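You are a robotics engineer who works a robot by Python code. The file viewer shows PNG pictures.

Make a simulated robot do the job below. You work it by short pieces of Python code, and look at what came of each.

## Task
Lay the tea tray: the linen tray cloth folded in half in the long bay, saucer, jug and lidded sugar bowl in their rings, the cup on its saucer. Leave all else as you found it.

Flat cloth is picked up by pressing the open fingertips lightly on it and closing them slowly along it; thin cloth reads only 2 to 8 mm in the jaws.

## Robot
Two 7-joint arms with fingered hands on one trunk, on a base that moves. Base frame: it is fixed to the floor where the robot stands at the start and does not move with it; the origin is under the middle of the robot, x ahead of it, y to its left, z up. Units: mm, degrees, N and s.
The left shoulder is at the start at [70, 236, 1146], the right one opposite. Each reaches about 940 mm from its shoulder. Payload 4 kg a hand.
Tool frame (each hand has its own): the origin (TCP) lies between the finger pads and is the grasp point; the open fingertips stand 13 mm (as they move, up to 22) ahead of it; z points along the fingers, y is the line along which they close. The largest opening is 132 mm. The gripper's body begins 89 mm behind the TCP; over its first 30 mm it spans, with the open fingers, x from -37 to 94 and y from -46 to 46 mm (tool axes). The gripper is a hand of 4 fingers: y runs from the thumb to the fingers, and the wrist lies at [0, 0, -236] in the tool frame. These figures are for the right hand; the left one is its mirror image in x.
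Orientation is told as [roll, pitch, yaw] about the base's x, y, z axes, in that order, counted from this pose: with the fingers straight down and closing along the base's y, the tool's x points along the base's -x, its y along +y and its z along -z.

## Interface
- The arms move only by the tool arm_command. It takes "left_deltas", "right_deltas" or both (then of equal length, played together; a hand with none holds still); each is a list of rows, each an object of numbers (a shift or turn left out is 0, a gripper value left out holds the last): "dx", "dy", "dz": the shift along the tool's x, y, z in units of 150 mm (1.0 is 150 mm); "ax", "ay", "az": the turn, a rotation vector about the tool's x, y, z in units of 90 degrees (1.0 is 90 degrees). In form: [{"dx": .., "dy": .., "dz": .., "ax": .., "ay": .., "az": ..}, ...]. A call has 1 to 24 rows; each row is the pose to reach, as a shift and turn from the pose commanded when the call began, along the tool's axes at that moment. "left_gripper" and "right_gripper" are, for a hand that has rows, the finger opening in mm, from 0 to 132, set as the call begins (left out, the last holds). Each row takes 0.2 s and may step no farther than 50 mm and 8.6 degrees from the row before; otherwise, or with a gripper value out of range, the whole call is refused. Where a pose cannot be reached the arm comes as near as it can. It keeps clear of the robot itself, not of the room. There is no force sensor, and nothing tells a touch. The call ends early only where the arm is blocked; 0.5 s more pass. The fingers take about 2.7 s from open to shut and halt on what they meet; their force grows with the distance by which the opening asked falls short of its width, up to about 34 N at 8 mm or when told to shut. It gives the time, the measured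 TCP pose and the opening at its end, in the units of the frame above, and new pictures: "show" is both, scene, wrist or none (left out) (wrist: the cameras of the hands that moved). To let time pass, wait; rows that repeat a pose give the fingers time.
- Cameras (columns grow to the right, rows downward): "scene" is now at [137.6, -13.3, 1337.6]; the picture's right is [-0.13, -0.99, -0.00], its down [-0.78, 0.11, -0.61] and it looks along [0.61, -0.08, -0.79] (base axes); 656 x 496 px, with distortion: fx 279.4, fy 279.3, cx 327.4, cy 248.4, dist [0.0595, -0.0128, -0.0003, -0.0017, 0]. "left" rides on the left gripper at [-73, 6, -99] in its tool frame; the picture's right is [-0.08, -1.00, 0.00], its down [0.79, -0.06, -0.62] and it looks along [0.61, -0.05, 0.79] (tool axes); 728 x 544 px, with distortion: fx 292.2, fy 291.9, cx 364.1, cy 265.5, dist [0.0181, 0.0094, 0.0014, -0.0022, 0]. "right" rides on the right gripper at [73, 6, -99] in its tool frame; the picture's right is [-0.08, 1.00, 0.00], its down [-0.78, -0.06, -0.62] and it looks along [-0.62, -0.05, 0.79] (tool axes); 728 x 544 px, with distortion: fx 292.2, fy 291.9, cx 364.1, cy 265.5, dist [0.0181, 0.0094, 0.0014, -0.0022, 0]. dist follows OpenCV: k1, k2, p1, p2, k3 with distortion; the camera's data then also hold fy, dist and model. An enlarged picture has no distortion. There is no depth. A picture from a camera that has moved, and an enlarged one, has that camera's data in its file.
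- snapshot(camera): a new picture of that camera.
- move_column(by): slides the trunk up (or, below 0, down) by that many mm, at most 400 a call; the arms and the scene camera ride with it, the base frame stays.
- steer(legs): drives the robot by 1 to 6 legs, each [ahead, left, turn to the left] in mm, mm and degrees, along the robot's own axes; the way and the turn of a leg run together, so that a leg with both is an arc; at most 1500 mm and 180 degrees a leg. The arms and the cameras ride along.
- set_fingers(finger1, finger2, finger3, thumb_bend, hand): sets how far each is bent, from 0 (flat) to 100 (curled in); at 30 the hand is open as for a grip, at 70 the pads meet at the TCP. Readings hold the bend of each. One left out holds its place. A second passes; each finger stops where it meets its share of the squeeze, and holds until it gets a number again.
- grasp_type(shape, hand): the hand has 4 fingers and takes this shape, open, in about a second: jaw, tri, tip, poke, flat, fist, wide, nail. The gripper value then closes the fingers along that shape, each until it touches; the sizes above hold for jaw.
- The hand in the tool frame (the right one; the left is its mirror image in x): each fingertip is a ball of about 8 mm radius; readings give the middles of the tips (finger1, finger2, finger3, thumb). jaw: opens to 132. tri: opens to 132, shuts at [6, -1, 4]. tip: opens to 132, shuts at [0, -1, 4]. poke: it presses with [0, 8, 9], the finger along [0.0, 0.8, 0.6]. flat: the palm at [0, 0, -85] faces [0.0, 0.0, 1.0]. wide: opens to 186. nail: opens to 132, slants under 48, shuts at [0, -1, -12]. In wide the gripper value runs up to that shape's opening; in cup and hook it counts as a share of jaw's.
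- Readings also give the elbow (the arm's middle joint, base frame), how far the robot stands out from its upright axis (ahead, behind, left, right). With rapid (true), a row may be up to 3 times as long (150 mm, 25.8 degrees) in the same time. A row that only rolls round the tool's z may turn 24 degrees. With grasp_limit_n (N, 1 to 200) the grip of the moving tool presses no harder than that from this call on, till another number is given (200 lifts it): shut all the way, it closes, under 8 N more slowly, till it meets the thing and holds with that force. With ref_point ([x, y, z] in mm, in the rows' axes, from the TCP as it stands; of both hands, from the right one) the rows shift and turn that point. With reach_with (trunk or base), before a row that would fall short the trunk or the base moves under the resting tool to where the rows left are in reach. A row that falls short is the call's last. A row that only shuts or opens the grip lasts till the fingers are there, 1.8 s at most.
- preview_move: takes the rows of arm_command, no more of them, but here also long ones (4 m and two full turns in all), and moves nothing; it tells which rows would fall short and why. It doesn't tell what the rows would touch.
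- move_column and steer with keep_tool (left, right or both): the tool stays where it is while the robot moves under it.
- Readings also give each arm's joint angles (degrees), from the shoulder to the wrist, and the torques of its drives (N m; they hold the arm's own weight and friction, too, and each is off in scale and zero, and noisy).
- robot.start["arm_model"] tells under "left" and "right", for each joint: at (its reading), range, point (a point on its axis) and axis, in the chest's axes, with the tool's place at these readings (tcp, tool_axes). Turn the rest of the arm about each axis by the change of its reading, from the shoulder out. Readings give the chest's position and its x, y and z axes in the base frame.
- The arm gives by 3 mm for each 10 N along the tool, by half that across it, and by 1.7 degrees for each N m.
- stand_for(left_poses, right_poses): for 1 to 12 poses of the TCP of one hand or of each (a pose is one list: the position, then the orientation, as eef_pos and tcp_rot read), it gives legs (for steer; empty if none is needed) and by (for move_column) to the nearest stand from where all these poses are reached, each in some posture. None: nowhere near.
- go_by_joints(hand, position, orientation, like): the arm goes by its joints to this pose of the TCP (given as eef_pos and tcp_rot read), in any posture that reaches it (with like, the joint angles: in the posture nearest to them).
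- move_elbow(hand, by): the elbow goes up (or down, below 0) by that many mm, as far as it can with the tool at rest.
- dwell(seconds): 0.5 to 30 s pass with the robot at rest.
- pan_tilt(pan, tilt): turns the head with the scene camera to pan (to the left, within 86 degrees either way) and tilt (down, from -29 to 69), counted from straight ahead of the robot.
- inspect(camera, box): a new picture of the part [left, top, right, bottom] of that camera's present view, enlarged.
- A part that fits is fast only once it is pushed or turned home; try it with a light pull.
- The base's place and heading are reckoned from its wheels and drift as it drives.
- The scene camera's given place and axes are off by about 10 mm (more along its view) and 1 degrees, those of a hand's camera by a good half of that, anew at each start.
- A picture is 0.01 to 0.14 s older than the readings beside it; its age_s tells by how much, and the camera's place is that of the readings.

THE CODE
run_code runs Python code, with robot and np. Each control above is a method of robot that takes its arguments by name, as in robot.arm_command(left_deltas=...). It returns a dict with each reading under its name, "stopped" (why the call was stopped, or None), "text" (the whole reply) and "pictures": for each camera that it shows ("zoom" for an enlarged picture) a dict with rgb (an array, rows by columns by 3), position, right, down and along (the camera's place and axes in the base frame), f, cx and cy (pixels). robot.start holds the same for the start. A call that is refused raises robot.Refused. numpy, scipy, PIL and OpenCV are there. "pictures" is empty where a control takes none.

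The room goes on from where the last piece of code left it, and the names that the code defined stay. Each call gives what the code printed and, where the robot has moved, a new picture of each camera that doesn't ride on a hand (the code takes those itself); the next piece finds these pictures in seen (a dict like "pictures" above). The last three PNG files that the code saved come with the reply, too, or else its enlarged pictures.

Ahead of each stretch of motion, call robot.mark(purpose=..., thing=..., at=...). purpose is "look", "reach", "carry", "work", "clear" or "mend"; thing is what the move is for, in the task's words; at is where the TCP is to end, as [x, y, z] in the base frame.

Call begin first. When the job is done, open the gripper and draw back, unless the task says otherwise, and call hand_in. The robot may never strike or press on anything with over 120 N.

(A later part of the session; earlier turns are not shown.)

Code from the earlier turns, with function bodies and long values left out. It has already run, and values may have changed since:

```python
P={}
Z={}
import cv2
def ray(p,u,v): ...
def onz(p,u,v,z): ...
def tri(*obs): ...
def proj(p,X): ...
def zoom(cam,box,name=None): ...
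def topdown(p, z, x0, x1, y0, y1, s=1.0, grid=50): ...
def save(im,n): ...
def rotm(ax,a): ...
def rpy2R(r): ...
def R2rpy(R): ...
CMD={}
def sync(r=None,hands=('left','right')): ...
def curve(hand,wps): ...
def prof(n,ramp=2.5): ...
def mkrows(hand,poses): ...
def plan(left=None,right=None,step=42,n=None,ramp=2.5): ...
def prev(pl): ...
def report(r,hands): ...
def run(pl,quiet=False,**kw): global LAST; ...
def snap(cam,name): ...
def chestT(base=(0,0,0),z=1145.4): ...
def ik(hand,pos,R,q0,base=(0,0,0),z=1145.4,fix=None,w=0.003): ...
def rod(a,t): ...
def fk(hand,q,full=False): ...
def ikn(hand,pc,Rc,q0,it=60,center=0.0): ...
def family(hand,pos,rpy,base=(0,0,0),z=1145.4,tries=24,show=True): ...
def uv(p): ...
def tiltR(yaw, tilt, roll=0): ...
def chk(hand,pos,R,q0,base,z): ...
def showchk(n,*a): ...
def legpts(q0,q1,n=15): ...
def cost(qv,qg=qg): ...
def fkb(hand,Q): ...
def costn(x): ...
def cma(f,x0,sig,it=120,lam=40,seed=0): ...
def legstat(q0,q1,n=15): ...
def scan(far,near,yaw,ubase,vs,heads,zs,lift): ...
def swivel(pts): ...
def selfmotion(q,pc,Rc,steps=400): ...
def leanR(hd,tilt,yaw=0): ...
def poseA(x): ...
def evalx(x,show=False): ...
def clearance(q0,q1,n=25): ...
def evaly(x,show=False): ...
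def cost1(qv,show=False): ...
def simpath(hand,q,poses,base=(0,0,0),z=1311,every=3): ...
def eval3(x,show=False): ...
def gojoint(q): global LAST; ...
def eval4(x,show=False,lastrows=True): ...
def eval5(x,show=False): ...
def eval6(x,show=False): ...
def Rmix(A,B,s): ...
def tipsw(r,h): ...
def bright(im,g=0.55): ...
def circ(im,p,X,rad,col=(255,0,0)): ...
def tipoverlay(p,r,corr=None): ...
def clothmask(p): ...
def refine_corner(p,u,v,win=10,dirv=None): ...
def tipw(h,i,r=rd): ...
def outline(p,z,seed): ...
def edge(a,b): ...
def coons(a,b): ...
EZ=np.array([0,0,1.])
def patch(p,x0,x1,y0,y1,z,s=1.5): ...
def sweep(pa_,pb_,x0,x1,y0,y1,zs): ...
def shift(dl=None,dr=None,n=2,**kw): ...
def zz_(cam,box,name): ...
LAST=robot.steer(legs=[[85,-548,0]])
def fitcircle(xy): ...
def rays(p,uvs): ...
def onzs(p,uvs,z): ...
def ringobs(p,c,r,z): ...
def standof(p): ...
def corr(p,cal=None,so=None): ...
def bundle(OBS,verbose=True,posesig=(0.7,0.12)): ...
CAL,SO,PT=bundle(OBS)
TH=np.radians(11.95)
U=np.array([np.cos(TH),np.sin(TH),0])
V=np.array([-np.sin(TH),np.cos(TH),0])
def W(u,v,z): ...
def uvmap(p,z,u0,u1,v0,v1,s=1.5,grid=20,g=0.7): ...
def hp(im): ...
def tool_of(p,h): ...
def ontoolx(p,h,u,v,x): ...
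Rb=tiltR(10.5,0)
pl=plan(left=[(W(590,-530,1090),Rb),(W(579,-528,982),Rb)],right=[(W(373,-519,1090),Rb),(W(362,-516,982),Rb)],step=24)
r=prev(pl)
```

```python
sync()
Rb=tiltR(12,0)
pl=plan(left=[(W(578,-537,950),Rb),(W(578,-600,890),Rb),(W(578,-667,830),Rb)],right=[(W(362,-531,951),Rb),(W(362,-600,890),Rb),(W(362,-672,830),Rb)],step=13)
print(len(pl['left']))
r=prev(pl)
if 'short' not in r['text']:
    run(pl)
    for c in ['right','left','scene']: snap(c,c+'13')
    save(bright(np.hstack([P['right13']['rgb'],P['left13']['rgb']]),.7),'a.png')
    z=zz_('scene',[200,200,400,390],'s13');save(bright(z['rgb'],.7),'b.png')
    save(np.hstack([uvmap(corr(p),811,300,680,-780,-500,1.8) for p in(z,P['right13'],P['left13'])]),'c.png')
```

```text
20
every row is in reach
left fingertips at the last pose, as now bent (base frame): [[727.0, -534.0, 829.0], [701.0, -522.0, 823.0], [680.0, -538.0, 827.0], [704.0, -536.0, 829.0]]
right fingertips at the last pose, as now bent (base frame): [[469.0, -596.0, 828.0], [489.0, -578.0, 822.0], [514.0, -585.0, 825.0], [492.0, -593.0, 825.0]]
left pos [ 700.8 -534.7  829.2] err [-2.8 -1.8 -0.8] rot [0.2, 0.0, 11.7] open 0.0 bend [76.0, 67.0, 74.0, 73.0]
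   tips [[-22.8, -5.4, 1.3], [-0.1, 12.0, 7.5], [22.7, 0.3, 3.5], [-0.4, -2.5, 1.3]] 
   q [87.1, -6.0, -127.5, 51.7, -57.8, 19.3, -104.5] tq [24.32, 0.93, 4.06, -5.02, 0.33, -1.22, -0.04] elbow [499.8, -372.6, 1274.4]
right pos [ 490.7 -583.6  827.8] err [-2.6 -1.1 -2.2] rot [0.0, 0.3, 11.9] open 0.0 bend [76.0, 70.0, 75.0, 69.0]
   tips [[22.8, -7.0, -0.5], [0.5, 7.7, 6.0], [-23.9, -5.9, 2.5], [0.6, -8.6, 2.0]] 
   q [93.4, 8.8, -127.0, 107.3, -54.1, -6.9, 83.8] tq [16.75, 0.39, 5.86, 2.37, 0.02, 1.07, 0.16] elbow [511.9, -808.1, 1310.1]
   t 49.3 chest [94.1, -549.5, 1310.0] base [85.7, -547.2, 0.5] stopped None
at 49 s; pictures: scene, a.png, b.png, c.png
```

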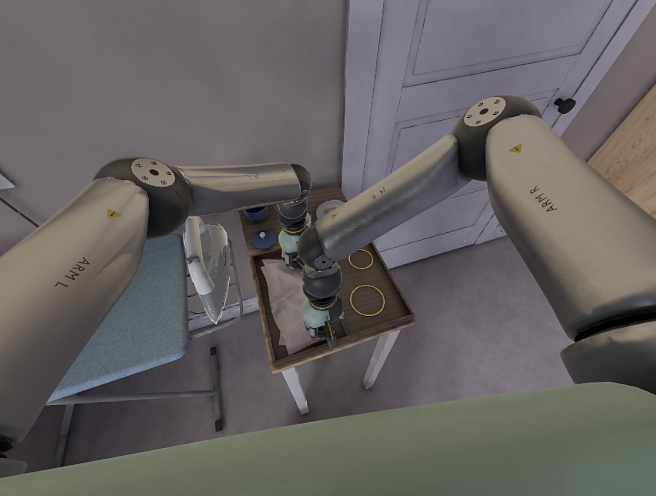

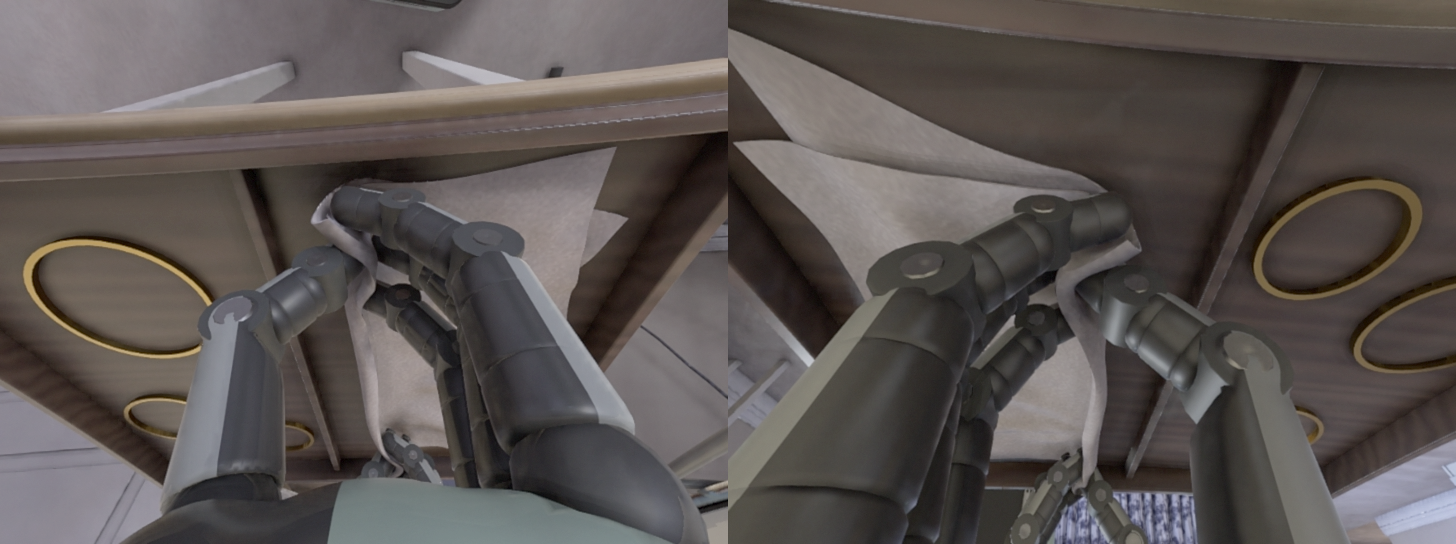

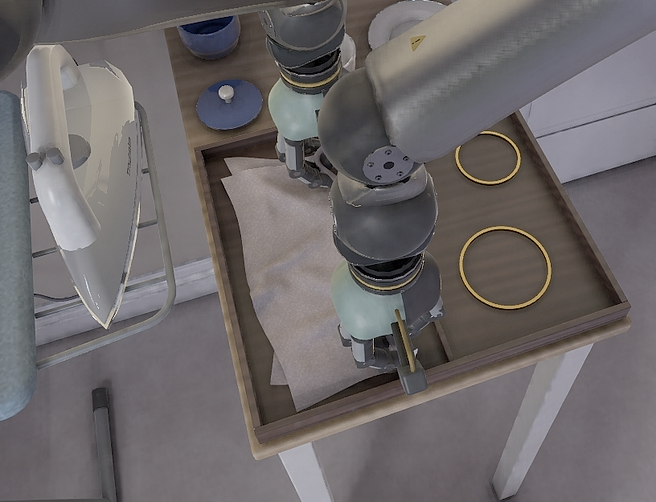

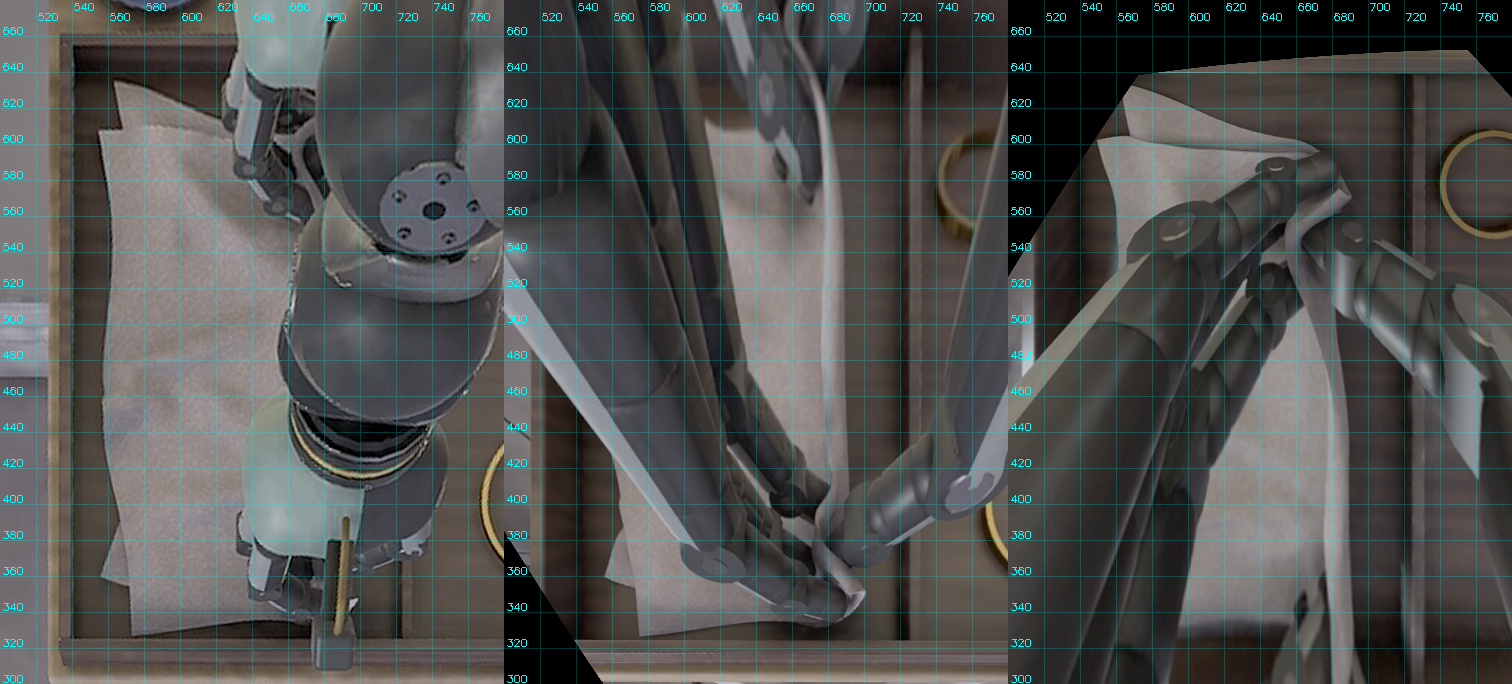

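```python
robot.mark(purpose='clear',thing='linen tray cloth',at=[float(a) for a in W(362,-690,930)])
pl={}
for h in('left','right'):
    p,R=CMD[h];seq=[(0,0),(0,0),(0,1),(0,3),(-4,8),(-11,14),(-19,21),(-26,30),(-30,44),(-30,62),(-28,82),(-25,98),(-24,105)]
    pl[h]=[(p+V*a+EZ*b,R) for a,b in seq]
r=prev(pl)
if 'short' not in r['text']:
    run(pl,left_gripper=44,right_gripper=44)
    for c in ['right','left','scene']: snap(c,c+'14')
    save(bright(np.hstack([P['right14']['rgb'],P['left14']['rgb']]),.7),'a.png')
    z=zz_('scene',[200,200,400,390],'s14');save(bright(z['rgb'],.7),'b.png')
    save(np.hstack([uvmap(corr(p),811,300,680,-780,-500,1.8) for p in(z,P['right14'],P['left14'])]),'c.png')
```

```text
every row is in reach
left fingertips at the last pose, as now bent (base frame): [[731.0, -557.0, 934.0], [705.0, -545.0, 928.0], [685.0, -562.0, 932.0], [708.0, -560.0, 934.0]]
right fingertips at the last pose, as now bent (base frame): [[474.0, -620.0, 933.0], [494.0, -601.0, 926.0], [519.0, -608.0, 930.0], [497.0, -617.0, 930.0]]
left pos [ 707.5 -558.6  935.2] err [-1.1 -2.3  0.2] rot [0.3, -0.1, 11.9] open 43.7 bend [57.0, 57.0, 57.0, 57.0]
   tips [[-22.3, 29.9, 5.5], [-0.2, 30.2, 5.4], [22.9, 29.9, 5.1], [-0.2, -32.2, 4.5]] 
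   q [97.7, -6.2, -122.7, 56.5, -65.3, 24.0, -102.8] tq [22.23, 1.16, 5.52, -3.48, 0.08, -0.17, -0.13] elbow [494.6, -375.3, 1337.8]
right pos [ 495.2 -607.8  932.5] err [-3.1 -1.8 -2.5] rot [0.1, 0.3, 11.8] open 45.0 bend [57.0, 57.0, 57.0, 56.0]
   tips [[23.5, 30.1, 4.3], [0.1, 30.5, 4.9], [-23.3, 30.1, 4.5], [0.0, -31.5, 2.7]] 
   q [106.2, 16.2, -121.2, 118.7, -59.5, 1.7, 87.3] tq [18.6, 0.16, 7.27, -1.26, 0.18, 0.26, 0.13] elbow [494.1, -850.2, 1393.0]
   t 53.7 chest [93.0, -549.8, 1311.2] base [85.7, -547.2, 0.5] stopped None
at 54 s; pictures: scene, a.png, b.png, c.png
```

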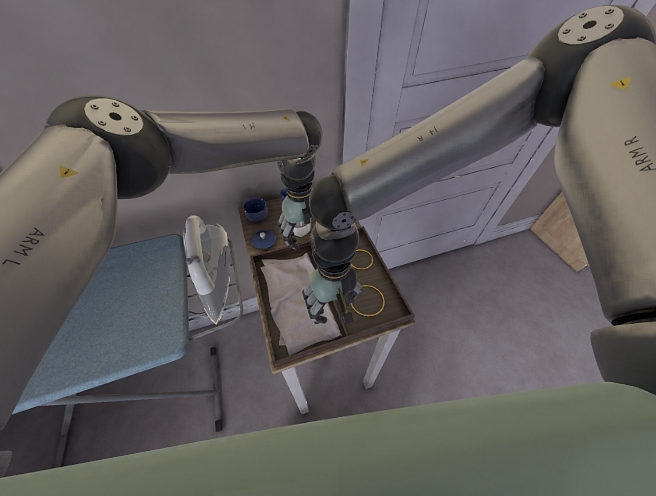

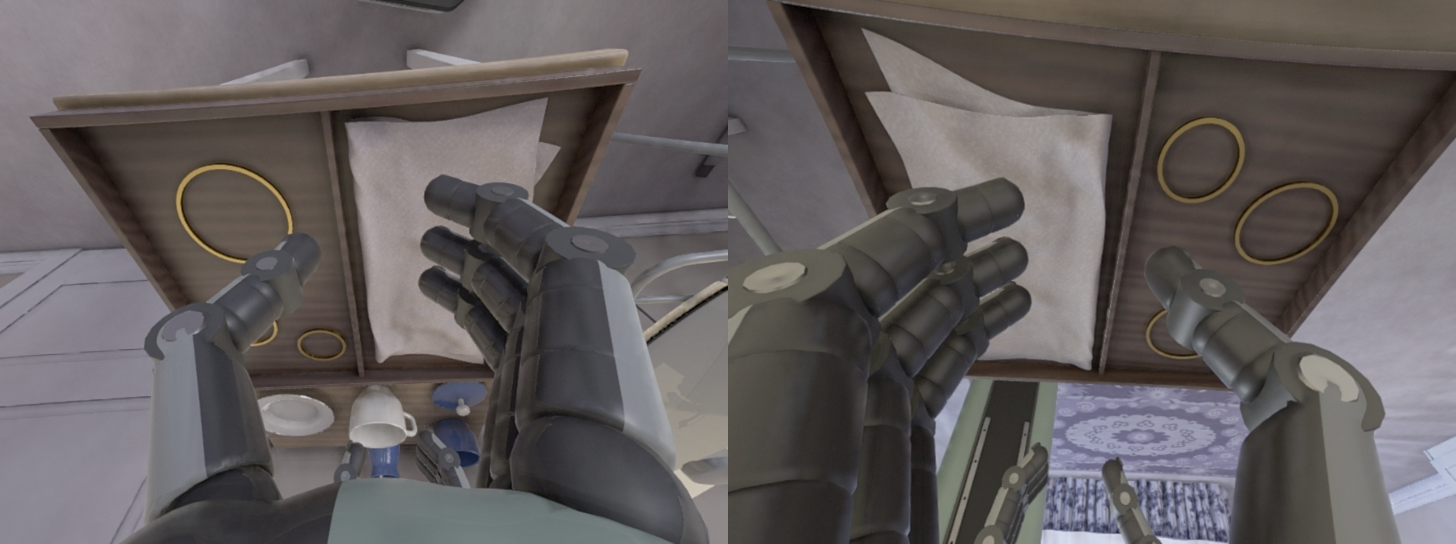

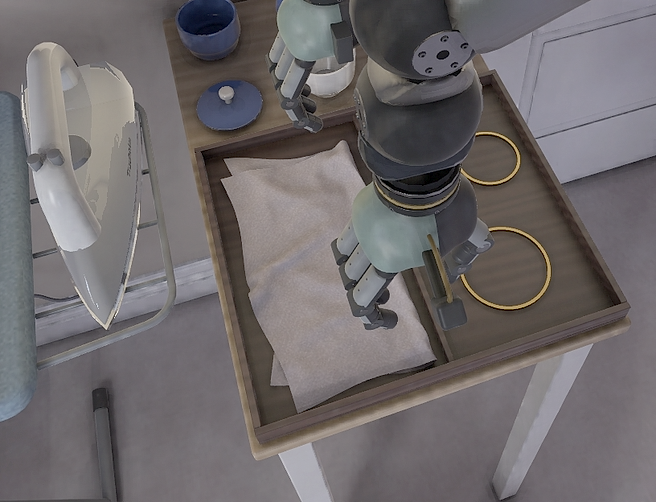

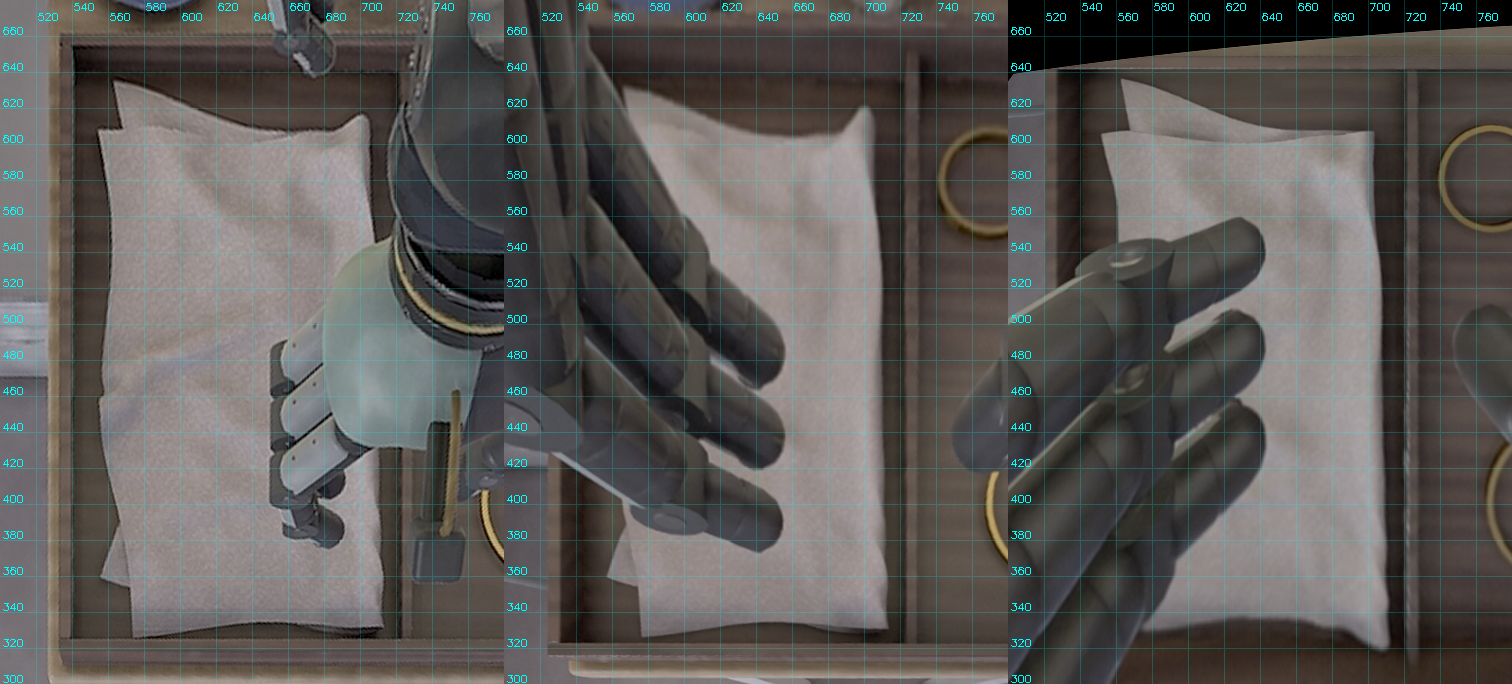

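```python
def cornerpts(p,pts,z=810): 
    for n,a in pts.items(): print(p['cam'],n,uv(onz(corr(p),*a,z)))
cornerpts(P['left14'],{'top far':(136,91),'bottom far':(134,28)});cornerpts(P['right14'],{'top near':(548,97),'bottom near':(560,147)});cornerpts(Z['s14'],{'top far':(221,179),'bottom far':(223,158),'top near':(297,413),'bottom near':(270,385)})
sync()
RL=rpy2R([-8,10,12]);RR=rpy2R([-8,-10,12])
tipL=np.array([-23,74,5.]);tipR=np.array([23,74,5.])
TL=W(601,-561,817.5);TR=W(337,-583,817.5)
for R,t,T in((RL,tipL,TL),(RR,tipR,TR)):
    o=T-R@t;print([np.round(np.r_[uv(o+R@np.array(a)),(o+R@np.array(a))[2]]) for a in([23,74,5],[0,74,5],[-23,74,5],[0,-76,4])])
robot.mark(purpose='work',thing='linen tray cloth',at=[float(a) for a in TL-RL@tipL])
pl=plan(left=[(TL-RL@tipL+EZ*55-V*8,RL),(TL-RL@tipL+EZ*9,RL)],right=[(TR-RR@tipR+EZ*55-V*8+U*3,RR),(TR-RR@tipR+EZ*9,RR)],n=10)
r=prev(pl)
if 'short' not in r['text']:
    run(pl,left_gripper=132,right_gripper=132)
    for c in ['right','left','scene']: snap(c,c+'15')
    for h in('left','right'): t=tipsw(LAST,h)[0];print(h,uv(t),t[2])
    save(bright(np.hstack([P['right15']['rgb'],P['left15']['rgb']]),.7),'a.png')
    z=zz_('scene',[200,200,400,390],'s15');save(bright(z['rgb'],.7),'b.png')
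```

```text
left top far [ 606.1 -550.9]
left bottom far [ 636.4 -562.4]
right top near [ 326.5 -575.5]
right bottom near [ 360.1 -556.5]
scene top far [ 608.3 -555.3]
scene bottom far [ 636.8 -562.9]
scene top near [ 326.4 -573.3]
scene bottom near [ 359.9 -555.6]
[array([ 556., -561.,  825.]), array([ 578., -561.,  821.]), array([ 601., -561.,  818.]), array([ 582., -709.,  843.])]
[array([ 337., -583.,  818.]), array([ 360., -583.,  821.]), array([ 382., -583.,  825.]), array([ 356., -731.,  843.])]
every row is in reach
left fingertips at the last pose, as now bent (base frame): [[715.0, -466.0, 832.0], [692.0, -471.0, 836.0], [670.0, -475.0, 840.0], [707.0, -530.0, 846.0]]
right fingertips at the last pose, as now bent (base frame): [[459.0, -544.0, 832.0], [481.0, -539.0, 836.0], [503.0, -534.0, 841.0], [492.0, -599.0, 847.0]]
left pos [ 700.  -498.5  845.6] err [0.3 1.1 0.1] rot [-8.2, 10.1, 12.0] open 131.6 bend [30.0, 30.0, 30.0, 30.0]
   tips [[-23.1, 73.7, 5.0], [-1.0, 74.4, 4.7], [24.0, 73.9, 4.6], [-0.2, -76.3, 4.5]] 
   q [86.9, 3.0, -124.7, 51.0, -55.7, 30.7, -112.1] tq [22.65, -0.71, 5.15, -3.02, 0.16, 0.13, -0.15] elbow [500.6, -317.1, 1277.0]
right pos [ 484.6 -566.5  845.2] err [-0.5  0.9 -0.3] rot [-7.7, -9.9, 11.9] open 131.9 bend [30.0, 30.0, 30.0, 30.0]
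   tips [[23.5, 73.8, 5.2], [0.0, 74.8, 5.4], [-22.7, 73.8, 4.8], [0.0, -75.8, 3.9]] 
   q [95.2, -2.3, -127.3, 111.0, -62.3, -16.5, 100.2] tq [18.25, 0.59, 6.53, 0.13, -0.16, 0.05, 0.13] elbow [504.1, -742.2, 1326.0]
   t 56.8 chest [92.8, -548.8, 1314.3] base [85.7, -547.2, 0.5] stopped None
left [ 601.6 -560.4] 826.3279857145343
right [ 336.3 -582.1] 826.3423480111427
at 57 s; pictures: scene, a.png, b.png
```

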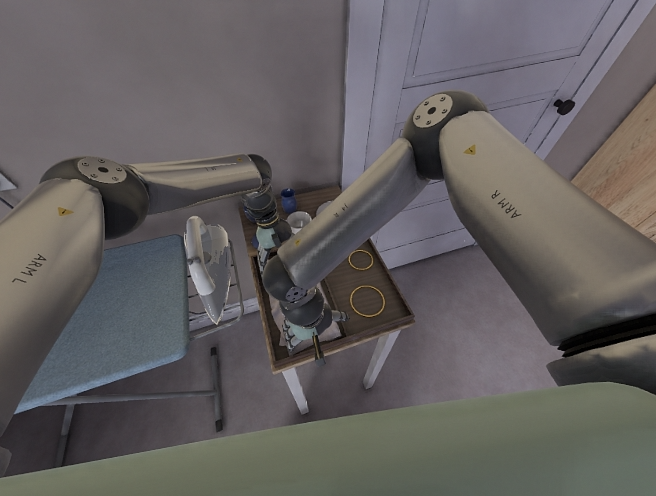

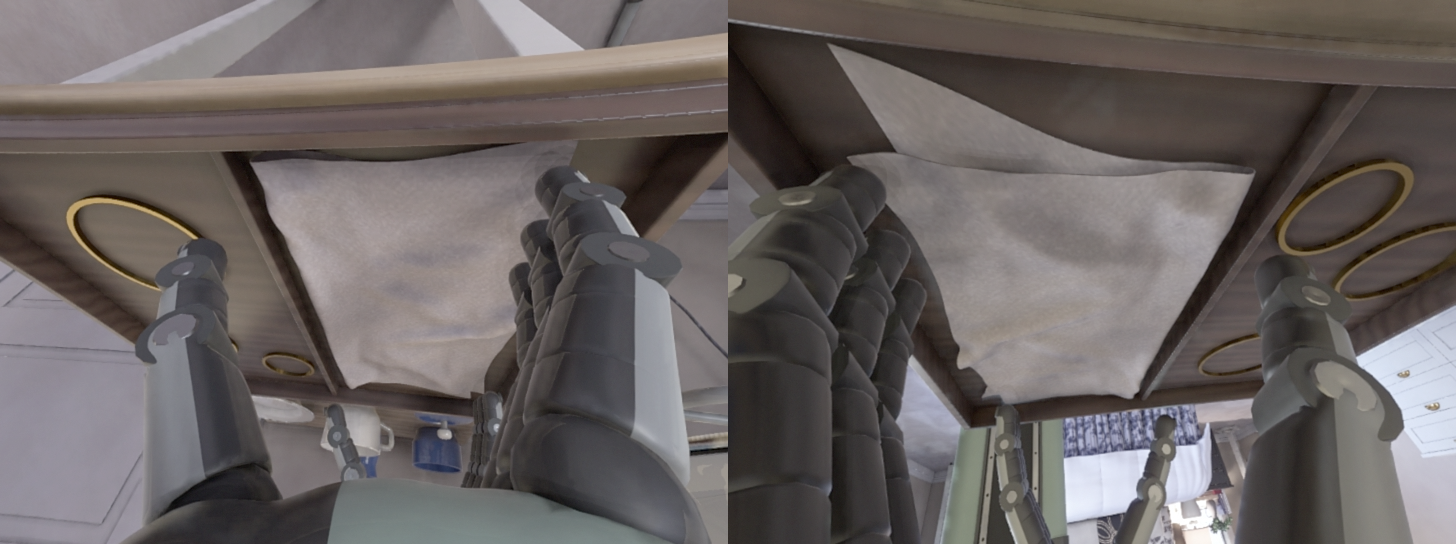

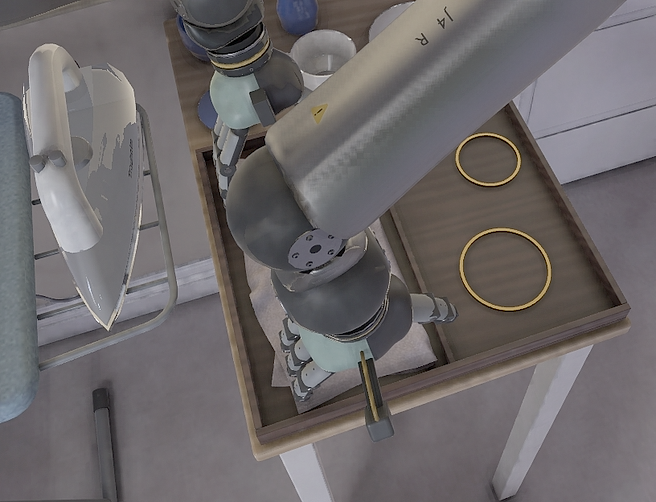

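```python
X,e=tri((corr(P['left14']),136,91),(corr(P['left15']),118,157),(corr(Z['s14']),221,179));print('top far',uv(X),X[2],e)
X,e=tri((corr(P['left14']),134,28),(corr(P['left15']),99,44),(corr(Z['s14']),223,158));print('bottom far',uv(X),X[2],e)
shift(EZ*-10.3-U*0.5,EZ*-10.3,n=3)
for h in('left','right'): t=tipsw(LAST,h)[0];print(h,uv(t),t[2])
```

```text
top far [ 606.  -554.4] 814.7757949280588 [1.1, 1.0, 1.5]
bottom far [ 635.9 -562.8] 811.5542861423705 [0.7, 0.8, 0.3]
left pos [ 699.4 -498.6  835.7] err [0.2 1.1 0.5] rot [-8.2, 10.1, 12.0] open 131.6 bend [30.0, 30.0, 30.0, 30.0]
   tips [[-23.1, 73.7, 5.0], [-1.0, 74.4, 4.7], [24.0, 73.9, 4.6], [-0.2, -76.3, 4.5]] 
   q [85.7, 2.5, -125.2, 49.9, -55.0, 30.6, -112.3] tq [22.7, -1.13, 4.87, -2.84, 0.21, 0.12, -0.17] elbow [502.2, -319.4, 1269.5]
right pos [ 485.7 -567.1  835.8] err [0.6 0.3 0.6] rot [-7.8, -9.8, 11.9] open 131.9 bend [30.0, 30.0, 30.0, 30.0]
   tips [[23.5, 73.8, 5.2], [0.0, 74.8, 5.4], [-22.7, 73.8, 4.8], [0.0, -75.8, 3.9]] 
   q [93.9, -2.4, -128.1, 109.8, -61.7, -17.3, 99.4] tq [18.4, 1.0, 6.38, 0.13, -0.05, 0.02, 0.08] elbow [504.3, -741.8, 1319.2]
   t 57.9 chest [92.7, -548.7, 1314.3] base [85.7, -547.2, 0.5] stopped None
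left [ 601.  -560.4] 816.4279857145343
right [ 337.2 -582.9] 816.8537073427177
at 58 s; pictures: scene
```

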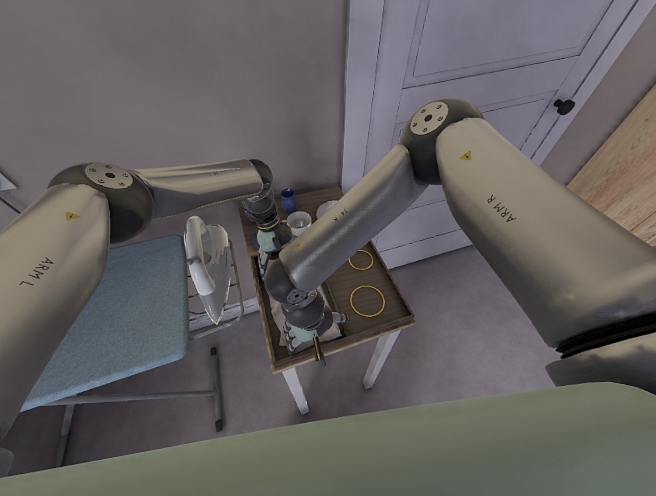

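```python
shift(EZ*-2.0,EZ*-2.0,n=1)
for h in('left','right'): t=tipsw(LAST,h)[0];print(h,uv(t),t[2])
for c in ['right','left']: snap(c,c+'16')
save(bright(np.hstack([P['right16']['rgb'],P['left16']['rgb']]),.7),'a.png')
```

```text
left pos [ 700.6 -498.4  834.3] err [1.4 1.3 1.1] rot [-8.0, 10.0, 12.1] open 131.6 bend [30.0, 30.0, 30.0, 30.0]
   tips [[-23.1, 73.7, 5.0], [-1.0, 74.4, 4.7], [24.0, 73.9, 4.6], [-0.2, -76.3, 4.5]] 
   q [85.6, 2.3, -125.4, 49.4, -55.0, 30.7, -112.4] tq [21.71, -0.54, 4.29, -2.93, 0.1, 0.13, -0.15] elbow [499.1, -322.7, 1269.6]
right pos [ 486.3 -567.3  834.7] err [1.2 0.1 1.5] rot [-7.6, -10.0, 12.0] open 131.9 bend [30.0, 30.0, 30.0, 30.0]
   tips [[23.5, 73.8, 5.2], [0.0, 74.8, 5.4], [-22.7, 73.8, 4.8], [0.0, -75.8, 3.9]] 
   q [93.7, -2.3, -128.3, 109.6, -61.4, -17.5, 99.1] tq [17.14, 0.77, 6.24, 0.53, 0.12, 0.22, 0.08] elbow [509.1, -739.9, 1315.7]
   t 58.5 chest [92.3, -549.0, 1314.5] base [85.7, -547.2, 0.5] stopped None
left [ 602.1 -560.3] 815.3113789483785
right [ 337.7 -583.3] 815.9310153842246
at 58 s; pictures: scene, a.png
```

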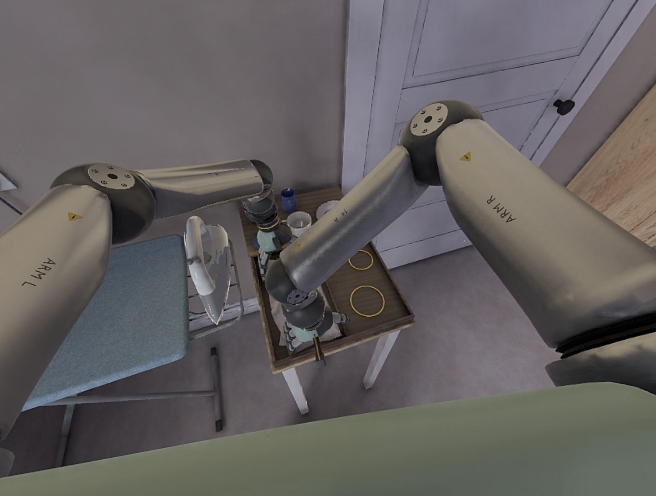

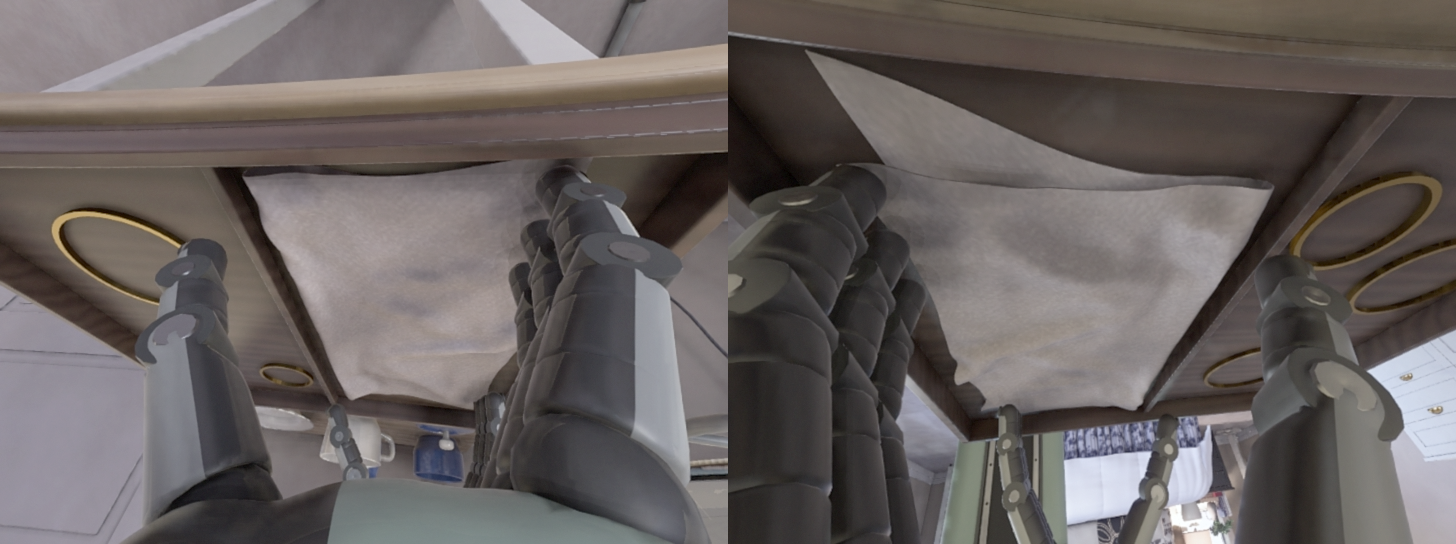

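```python
shift(U*24-V*7-EZ*0.3,U*19+V*15,n=8)
for h in('left','right'): t=tipsw(LAST,h)[0];print(h,uv(t),t[2])
for c in ['right','left','scene']: snap(c,c+'17')
save(bright(np.hstack([P['right17']['rgb'],P['left17']['rgb']]),.7),'a.png')
z=zz_('scene',[200,200,400,390],'s17');save(bright(z['rgb'],.7),'b.png')
save(np.hstack([uvmap(corr(p),811,300,680,-780,-500,1.8) for p in(z,P['right17'],P['left17'])]),'c.png')
```

```text
left pos [ 723.9 -500.5  832.6] err [-0.2  1.  -0.3] rot [-7.8, 10.1, 12.2] open 131.5 bend [30.0, 30.0, 30.0, 30.0]
   tips [[-23.1, 73.7, 5.0], [-1.0, 74.4, 4.7], [24.0, 73.9, 4.6], [-0.2, -76.3, 4.5]] 
   q [83.6, -4.7, -132.0, 35.6, -54.3, 40.3, -114.7] tq [22.2, -1.09, 2.93, -4.2, 0.65, -0.09, -0.24] elbow [497.1, -360.9, 1253.1]
right pos [ 501.9 -548.6  833.2] err [ 1.3  0.2 -0. ] rot [-7.5, -9.9, 12.1] open 131.9 bend [30.0, 30.0, 30.0, 30.0]
   tips [[23.5, 73.8, 5.2], [0.0, 74.8, 5.4], [-22.7, 73.8, 4.8], [0.0, -75.8, 3.9]] 
   q [94.2, -4.4, -127.9, 105.2, -60.5, -14.5, 97.0] tq [17.34, 0.45, 5.93, -0.63, -0.1, -0.08, 0.18] elbow [506.0, -729.4, 1319.9]
   t 60.5 chest [93.2, -549.1, 1312.8] base [85.7, -547.2, 0.5] stopped None
left [ 624.4 -567.1] 813.8248218186924
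right [ 356.6 -568.2] 814.5915283193924
at 60 s; pictures: scene, a.png, b.png, c.png
```

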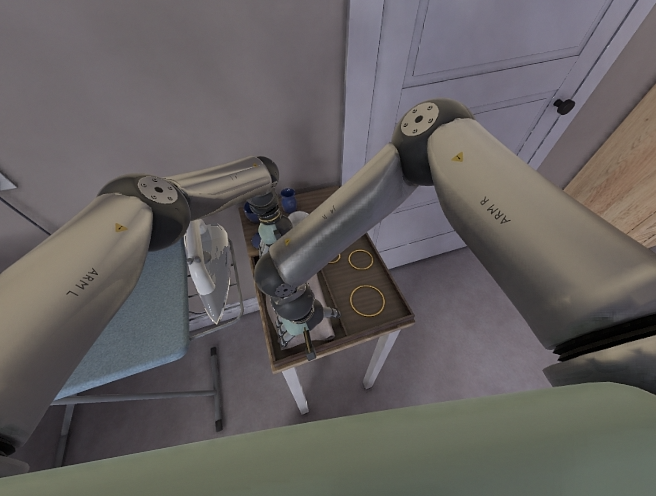

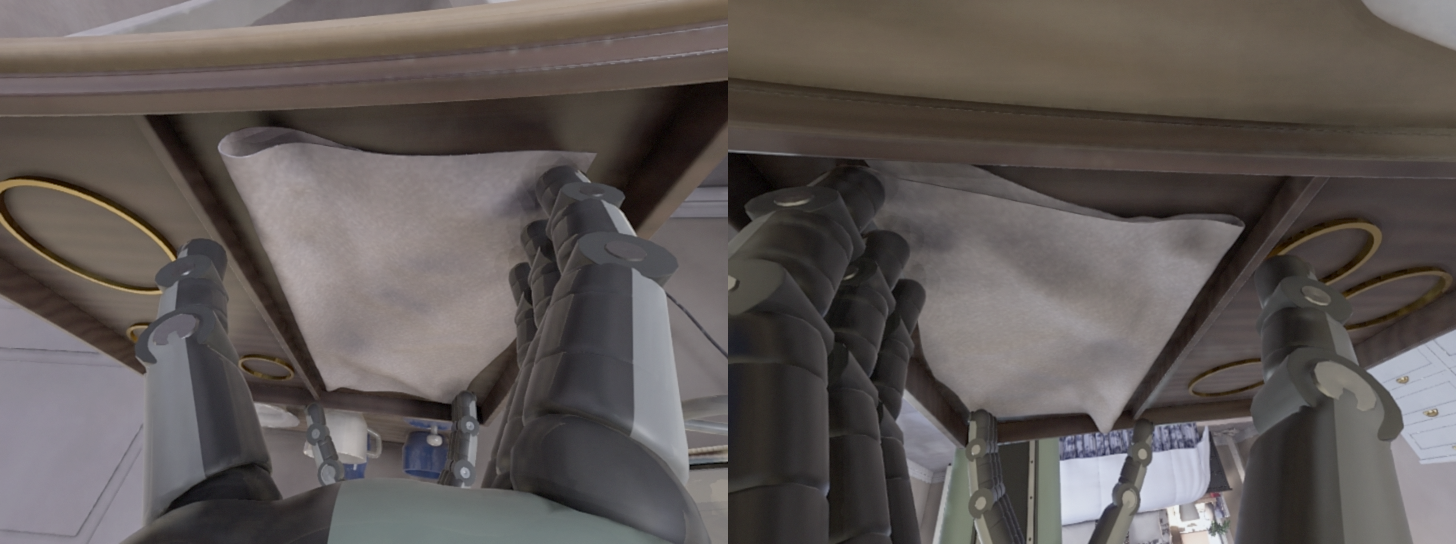

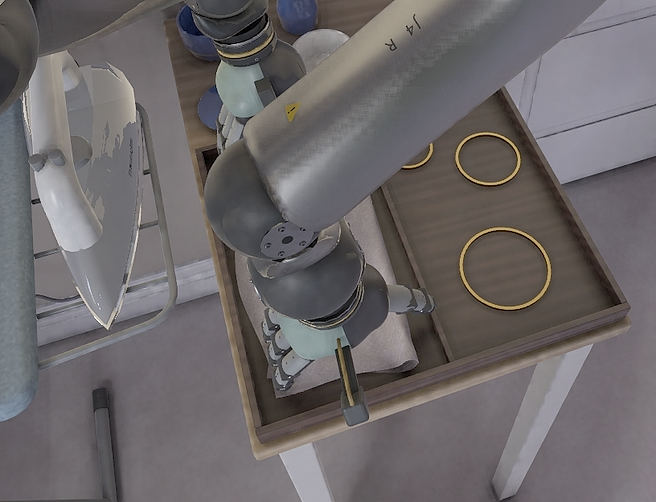

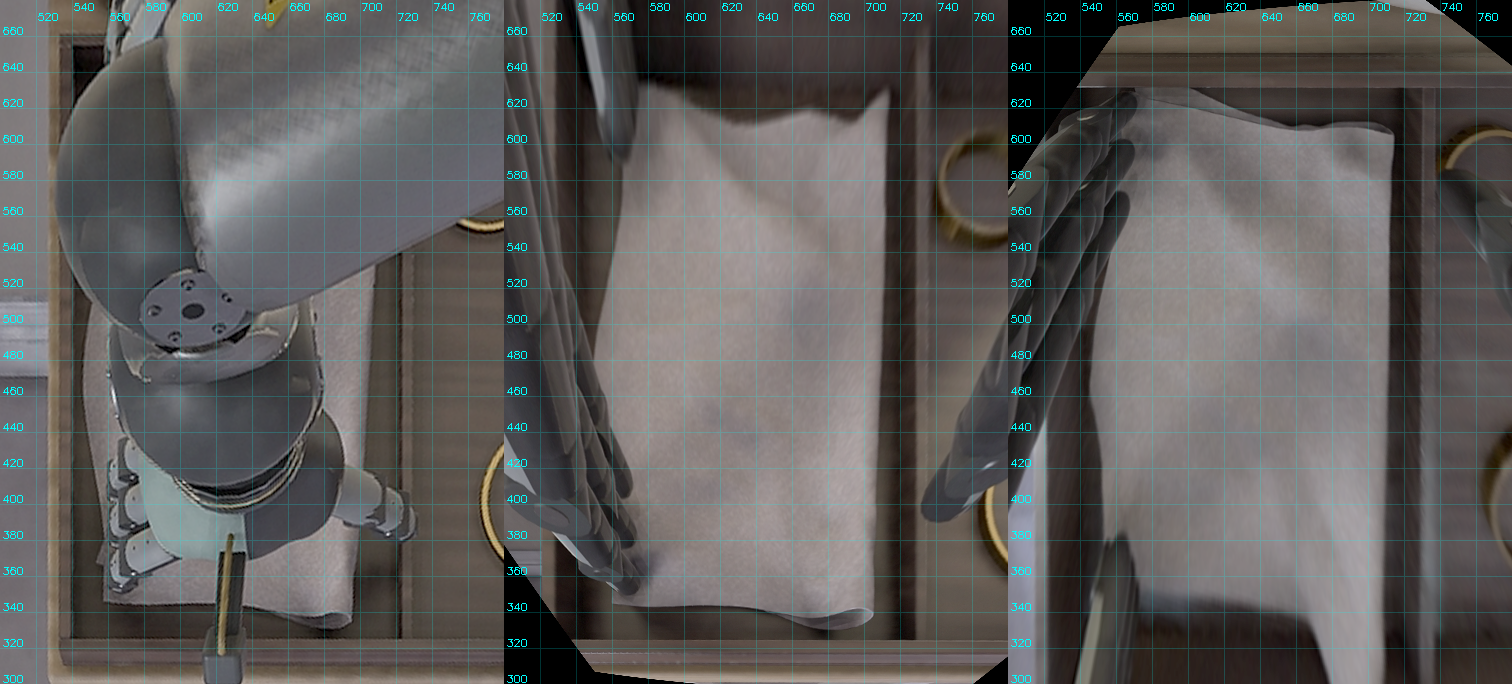

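```python
robot.mark(purpose='clear',thing='linen tray cloth',at=[float(a) for a in W(385,-680,960)])
pl=plan(left=[(CMD['left'][0]+EZ*45-U*3,RL),(W(585,-630,990),tiltR(12,0))],right=[(CMD['right'][0]+EZ*45,RR),(W(385,-680,970),tiltR(12,0))],step=26)
r=prev(pl)
if 'short' not in r['text']:
    run(pl)
    for c in ['right','left','scene']: snap(c,c+'18')
    save(bright(np.hstack([P['right18']['rgb'],P['left18']['rgb']]),.7),'a.png')
    z=zz_('scene',[200,200,400,390],'s18');save(bright(z['rgb'],.7),'b.png')
    zz_('right',[310,70,560,350],'r18');zz_('left',[210,30,490,350],'l18')
    save(np.hstack([uvmap(corr(p),811,300,680,-780,-500,1.8) for p in(z,Z['r18'],Z['l18'])]),'c.png')
```

```text
every row is in reach
left fingertips at the last pose, as now bent (base frame): [[710.0, -417.0, 984.0], [688.0, -421.0, 984.0], [665.0, -426.0, 984.0], [719.0, -568.0, 986.0]]
right fingertips at the last pose, as now bent (base frame): [[480.0, -518.0, 965.0], [502.0, -513.0, 965.0], [525.0, -509.0, 965.0], [533.0, -660.0, 966.0]]
left pos [ 703.8 -493.1  989.2] err [ 1.   2.1 -0.8] rot [-0.1, 0.0, 12.0] open 131.6 bend [30.0, 30.0, 30.0, 30.0]
   tips [[-23.1, 74.6, 6.7], [-1.0, 74.4, 4.7], [24.0, 73.9, 4.6], [-0.2, -76.3, 4.5]] 
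   q [104.5, 6.0, -119.0, 70.2, -68.5, 22.5, -103.7] tq [22.09, 0.14, 6.36, -3.64, 0.07, -0.06, -0.14] elbow [496.0, -299.7, 1384.4]
right pos [ 518.6 -585.1  970. ] err [1.1 0.4 0. ] rot [0.2, -0.2, 11.9] open 131.8 bend [30.0, 30.0, 30.0, 30.0]
   tips [[23.5, 73.8, 5.2], [0.0, 74.8, 5.4], [-22.7, 73.8, 4.8], [0.0, -75.8, 3.9]] 
   q [109.2, 14.5, -117.1, 114.9, -62.3, 7.6, 86.6] tq [18.45, 0.56, 7.45, -1.7, 0.08, 0.07, 0.19] elbow [490.5, -839.8, 1406.1]
   t 62.8 chest [93.3, -549.4, 1310.1] base [85.7, -547.2, 0.5] stopped None
at 63 s; pictures: scene, a.png, b.png, c.png
```

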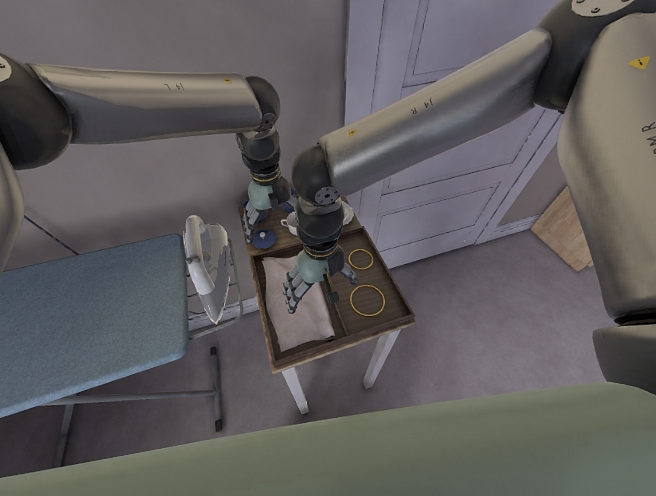

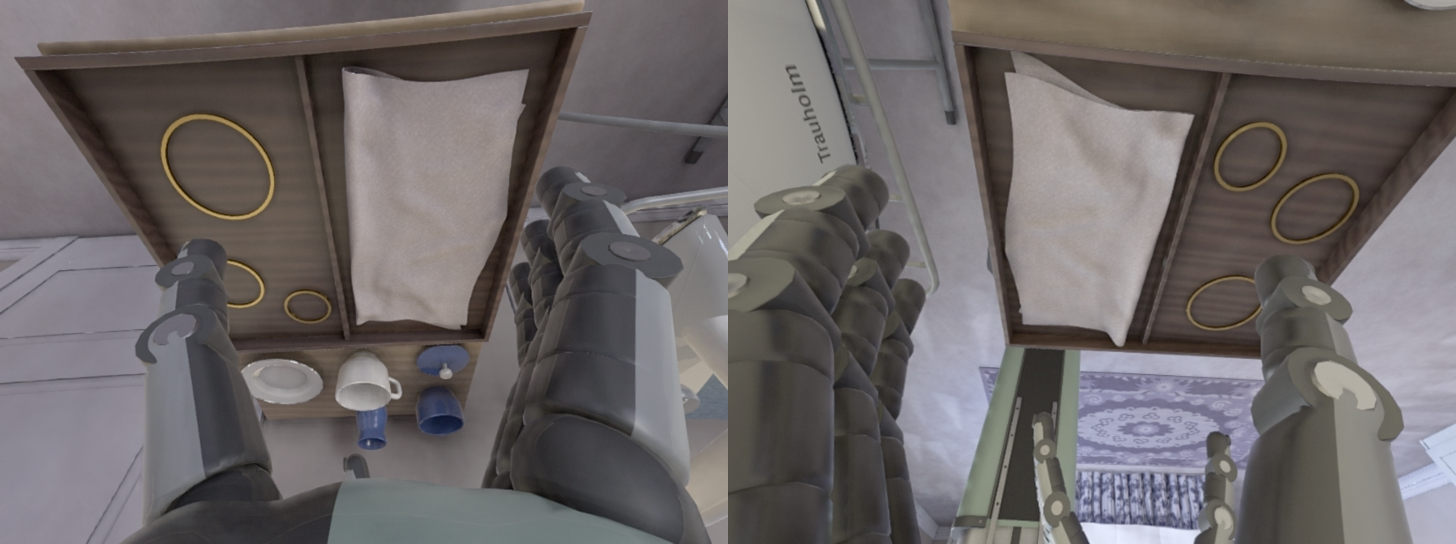

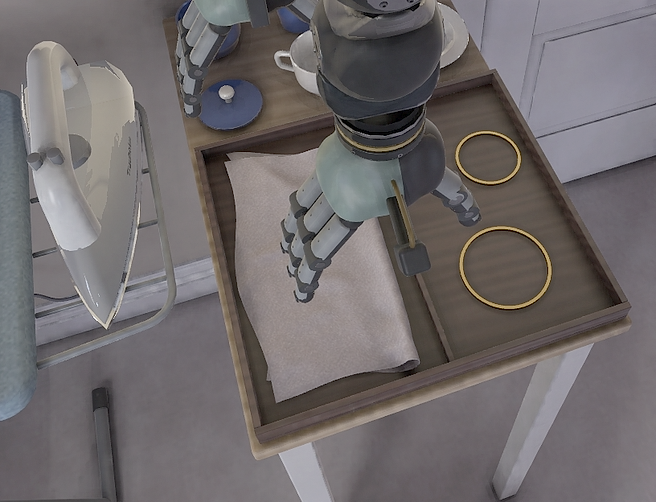

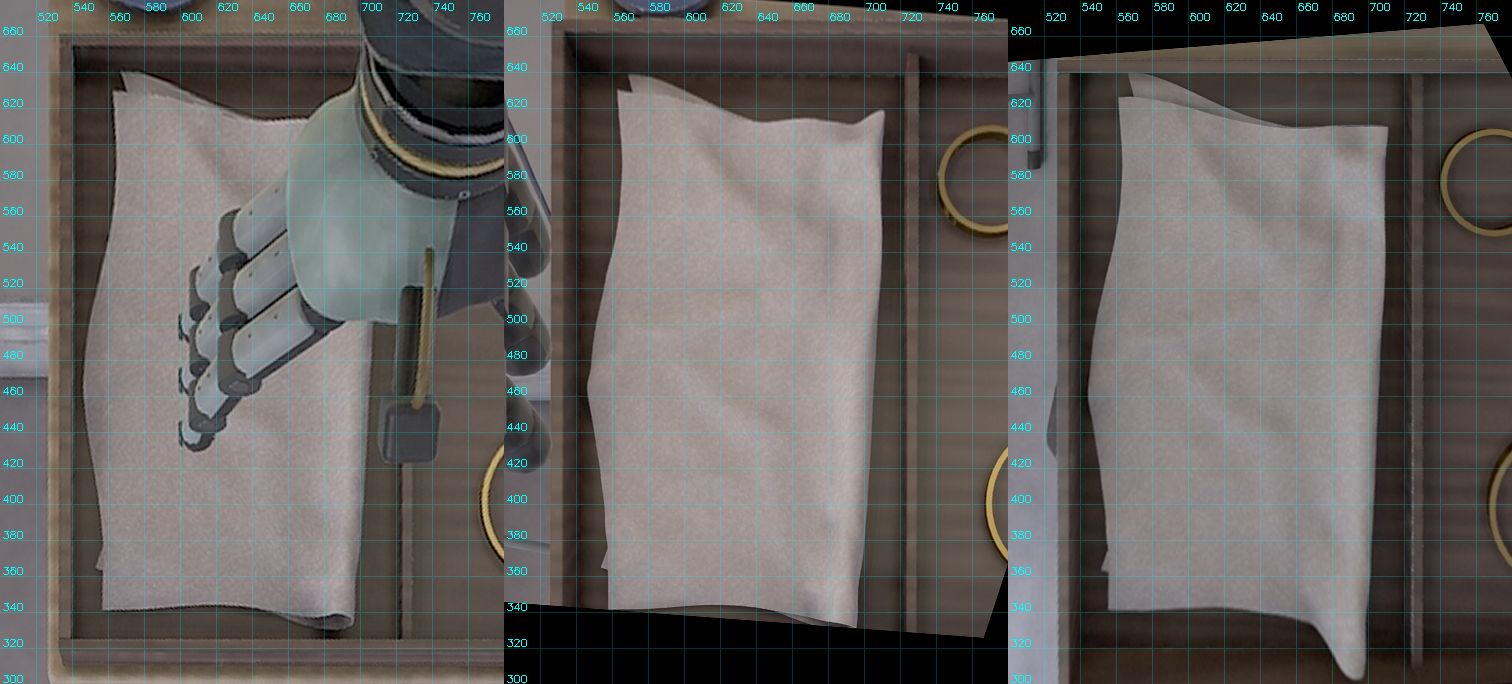

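```python
a=zz_('right',[320,50,440,140],'r18f');b=zz_('left',[350,290,440,358],'l18f');c=zz_('scene',[295,315,355,360],'s18f')
save(np.hstack([bright(a['rgb'],.7),bright(b['rgb'],.7)]),'a.png');save(bright(c['rgb'],.7),'b.png')
d=zz_('right',[230,335,480,460],'r18_items');save(bright(d['rgb'],.7),'c.png')
```

```text
at 63 s; pictures: a.png, b.png, c.png
```

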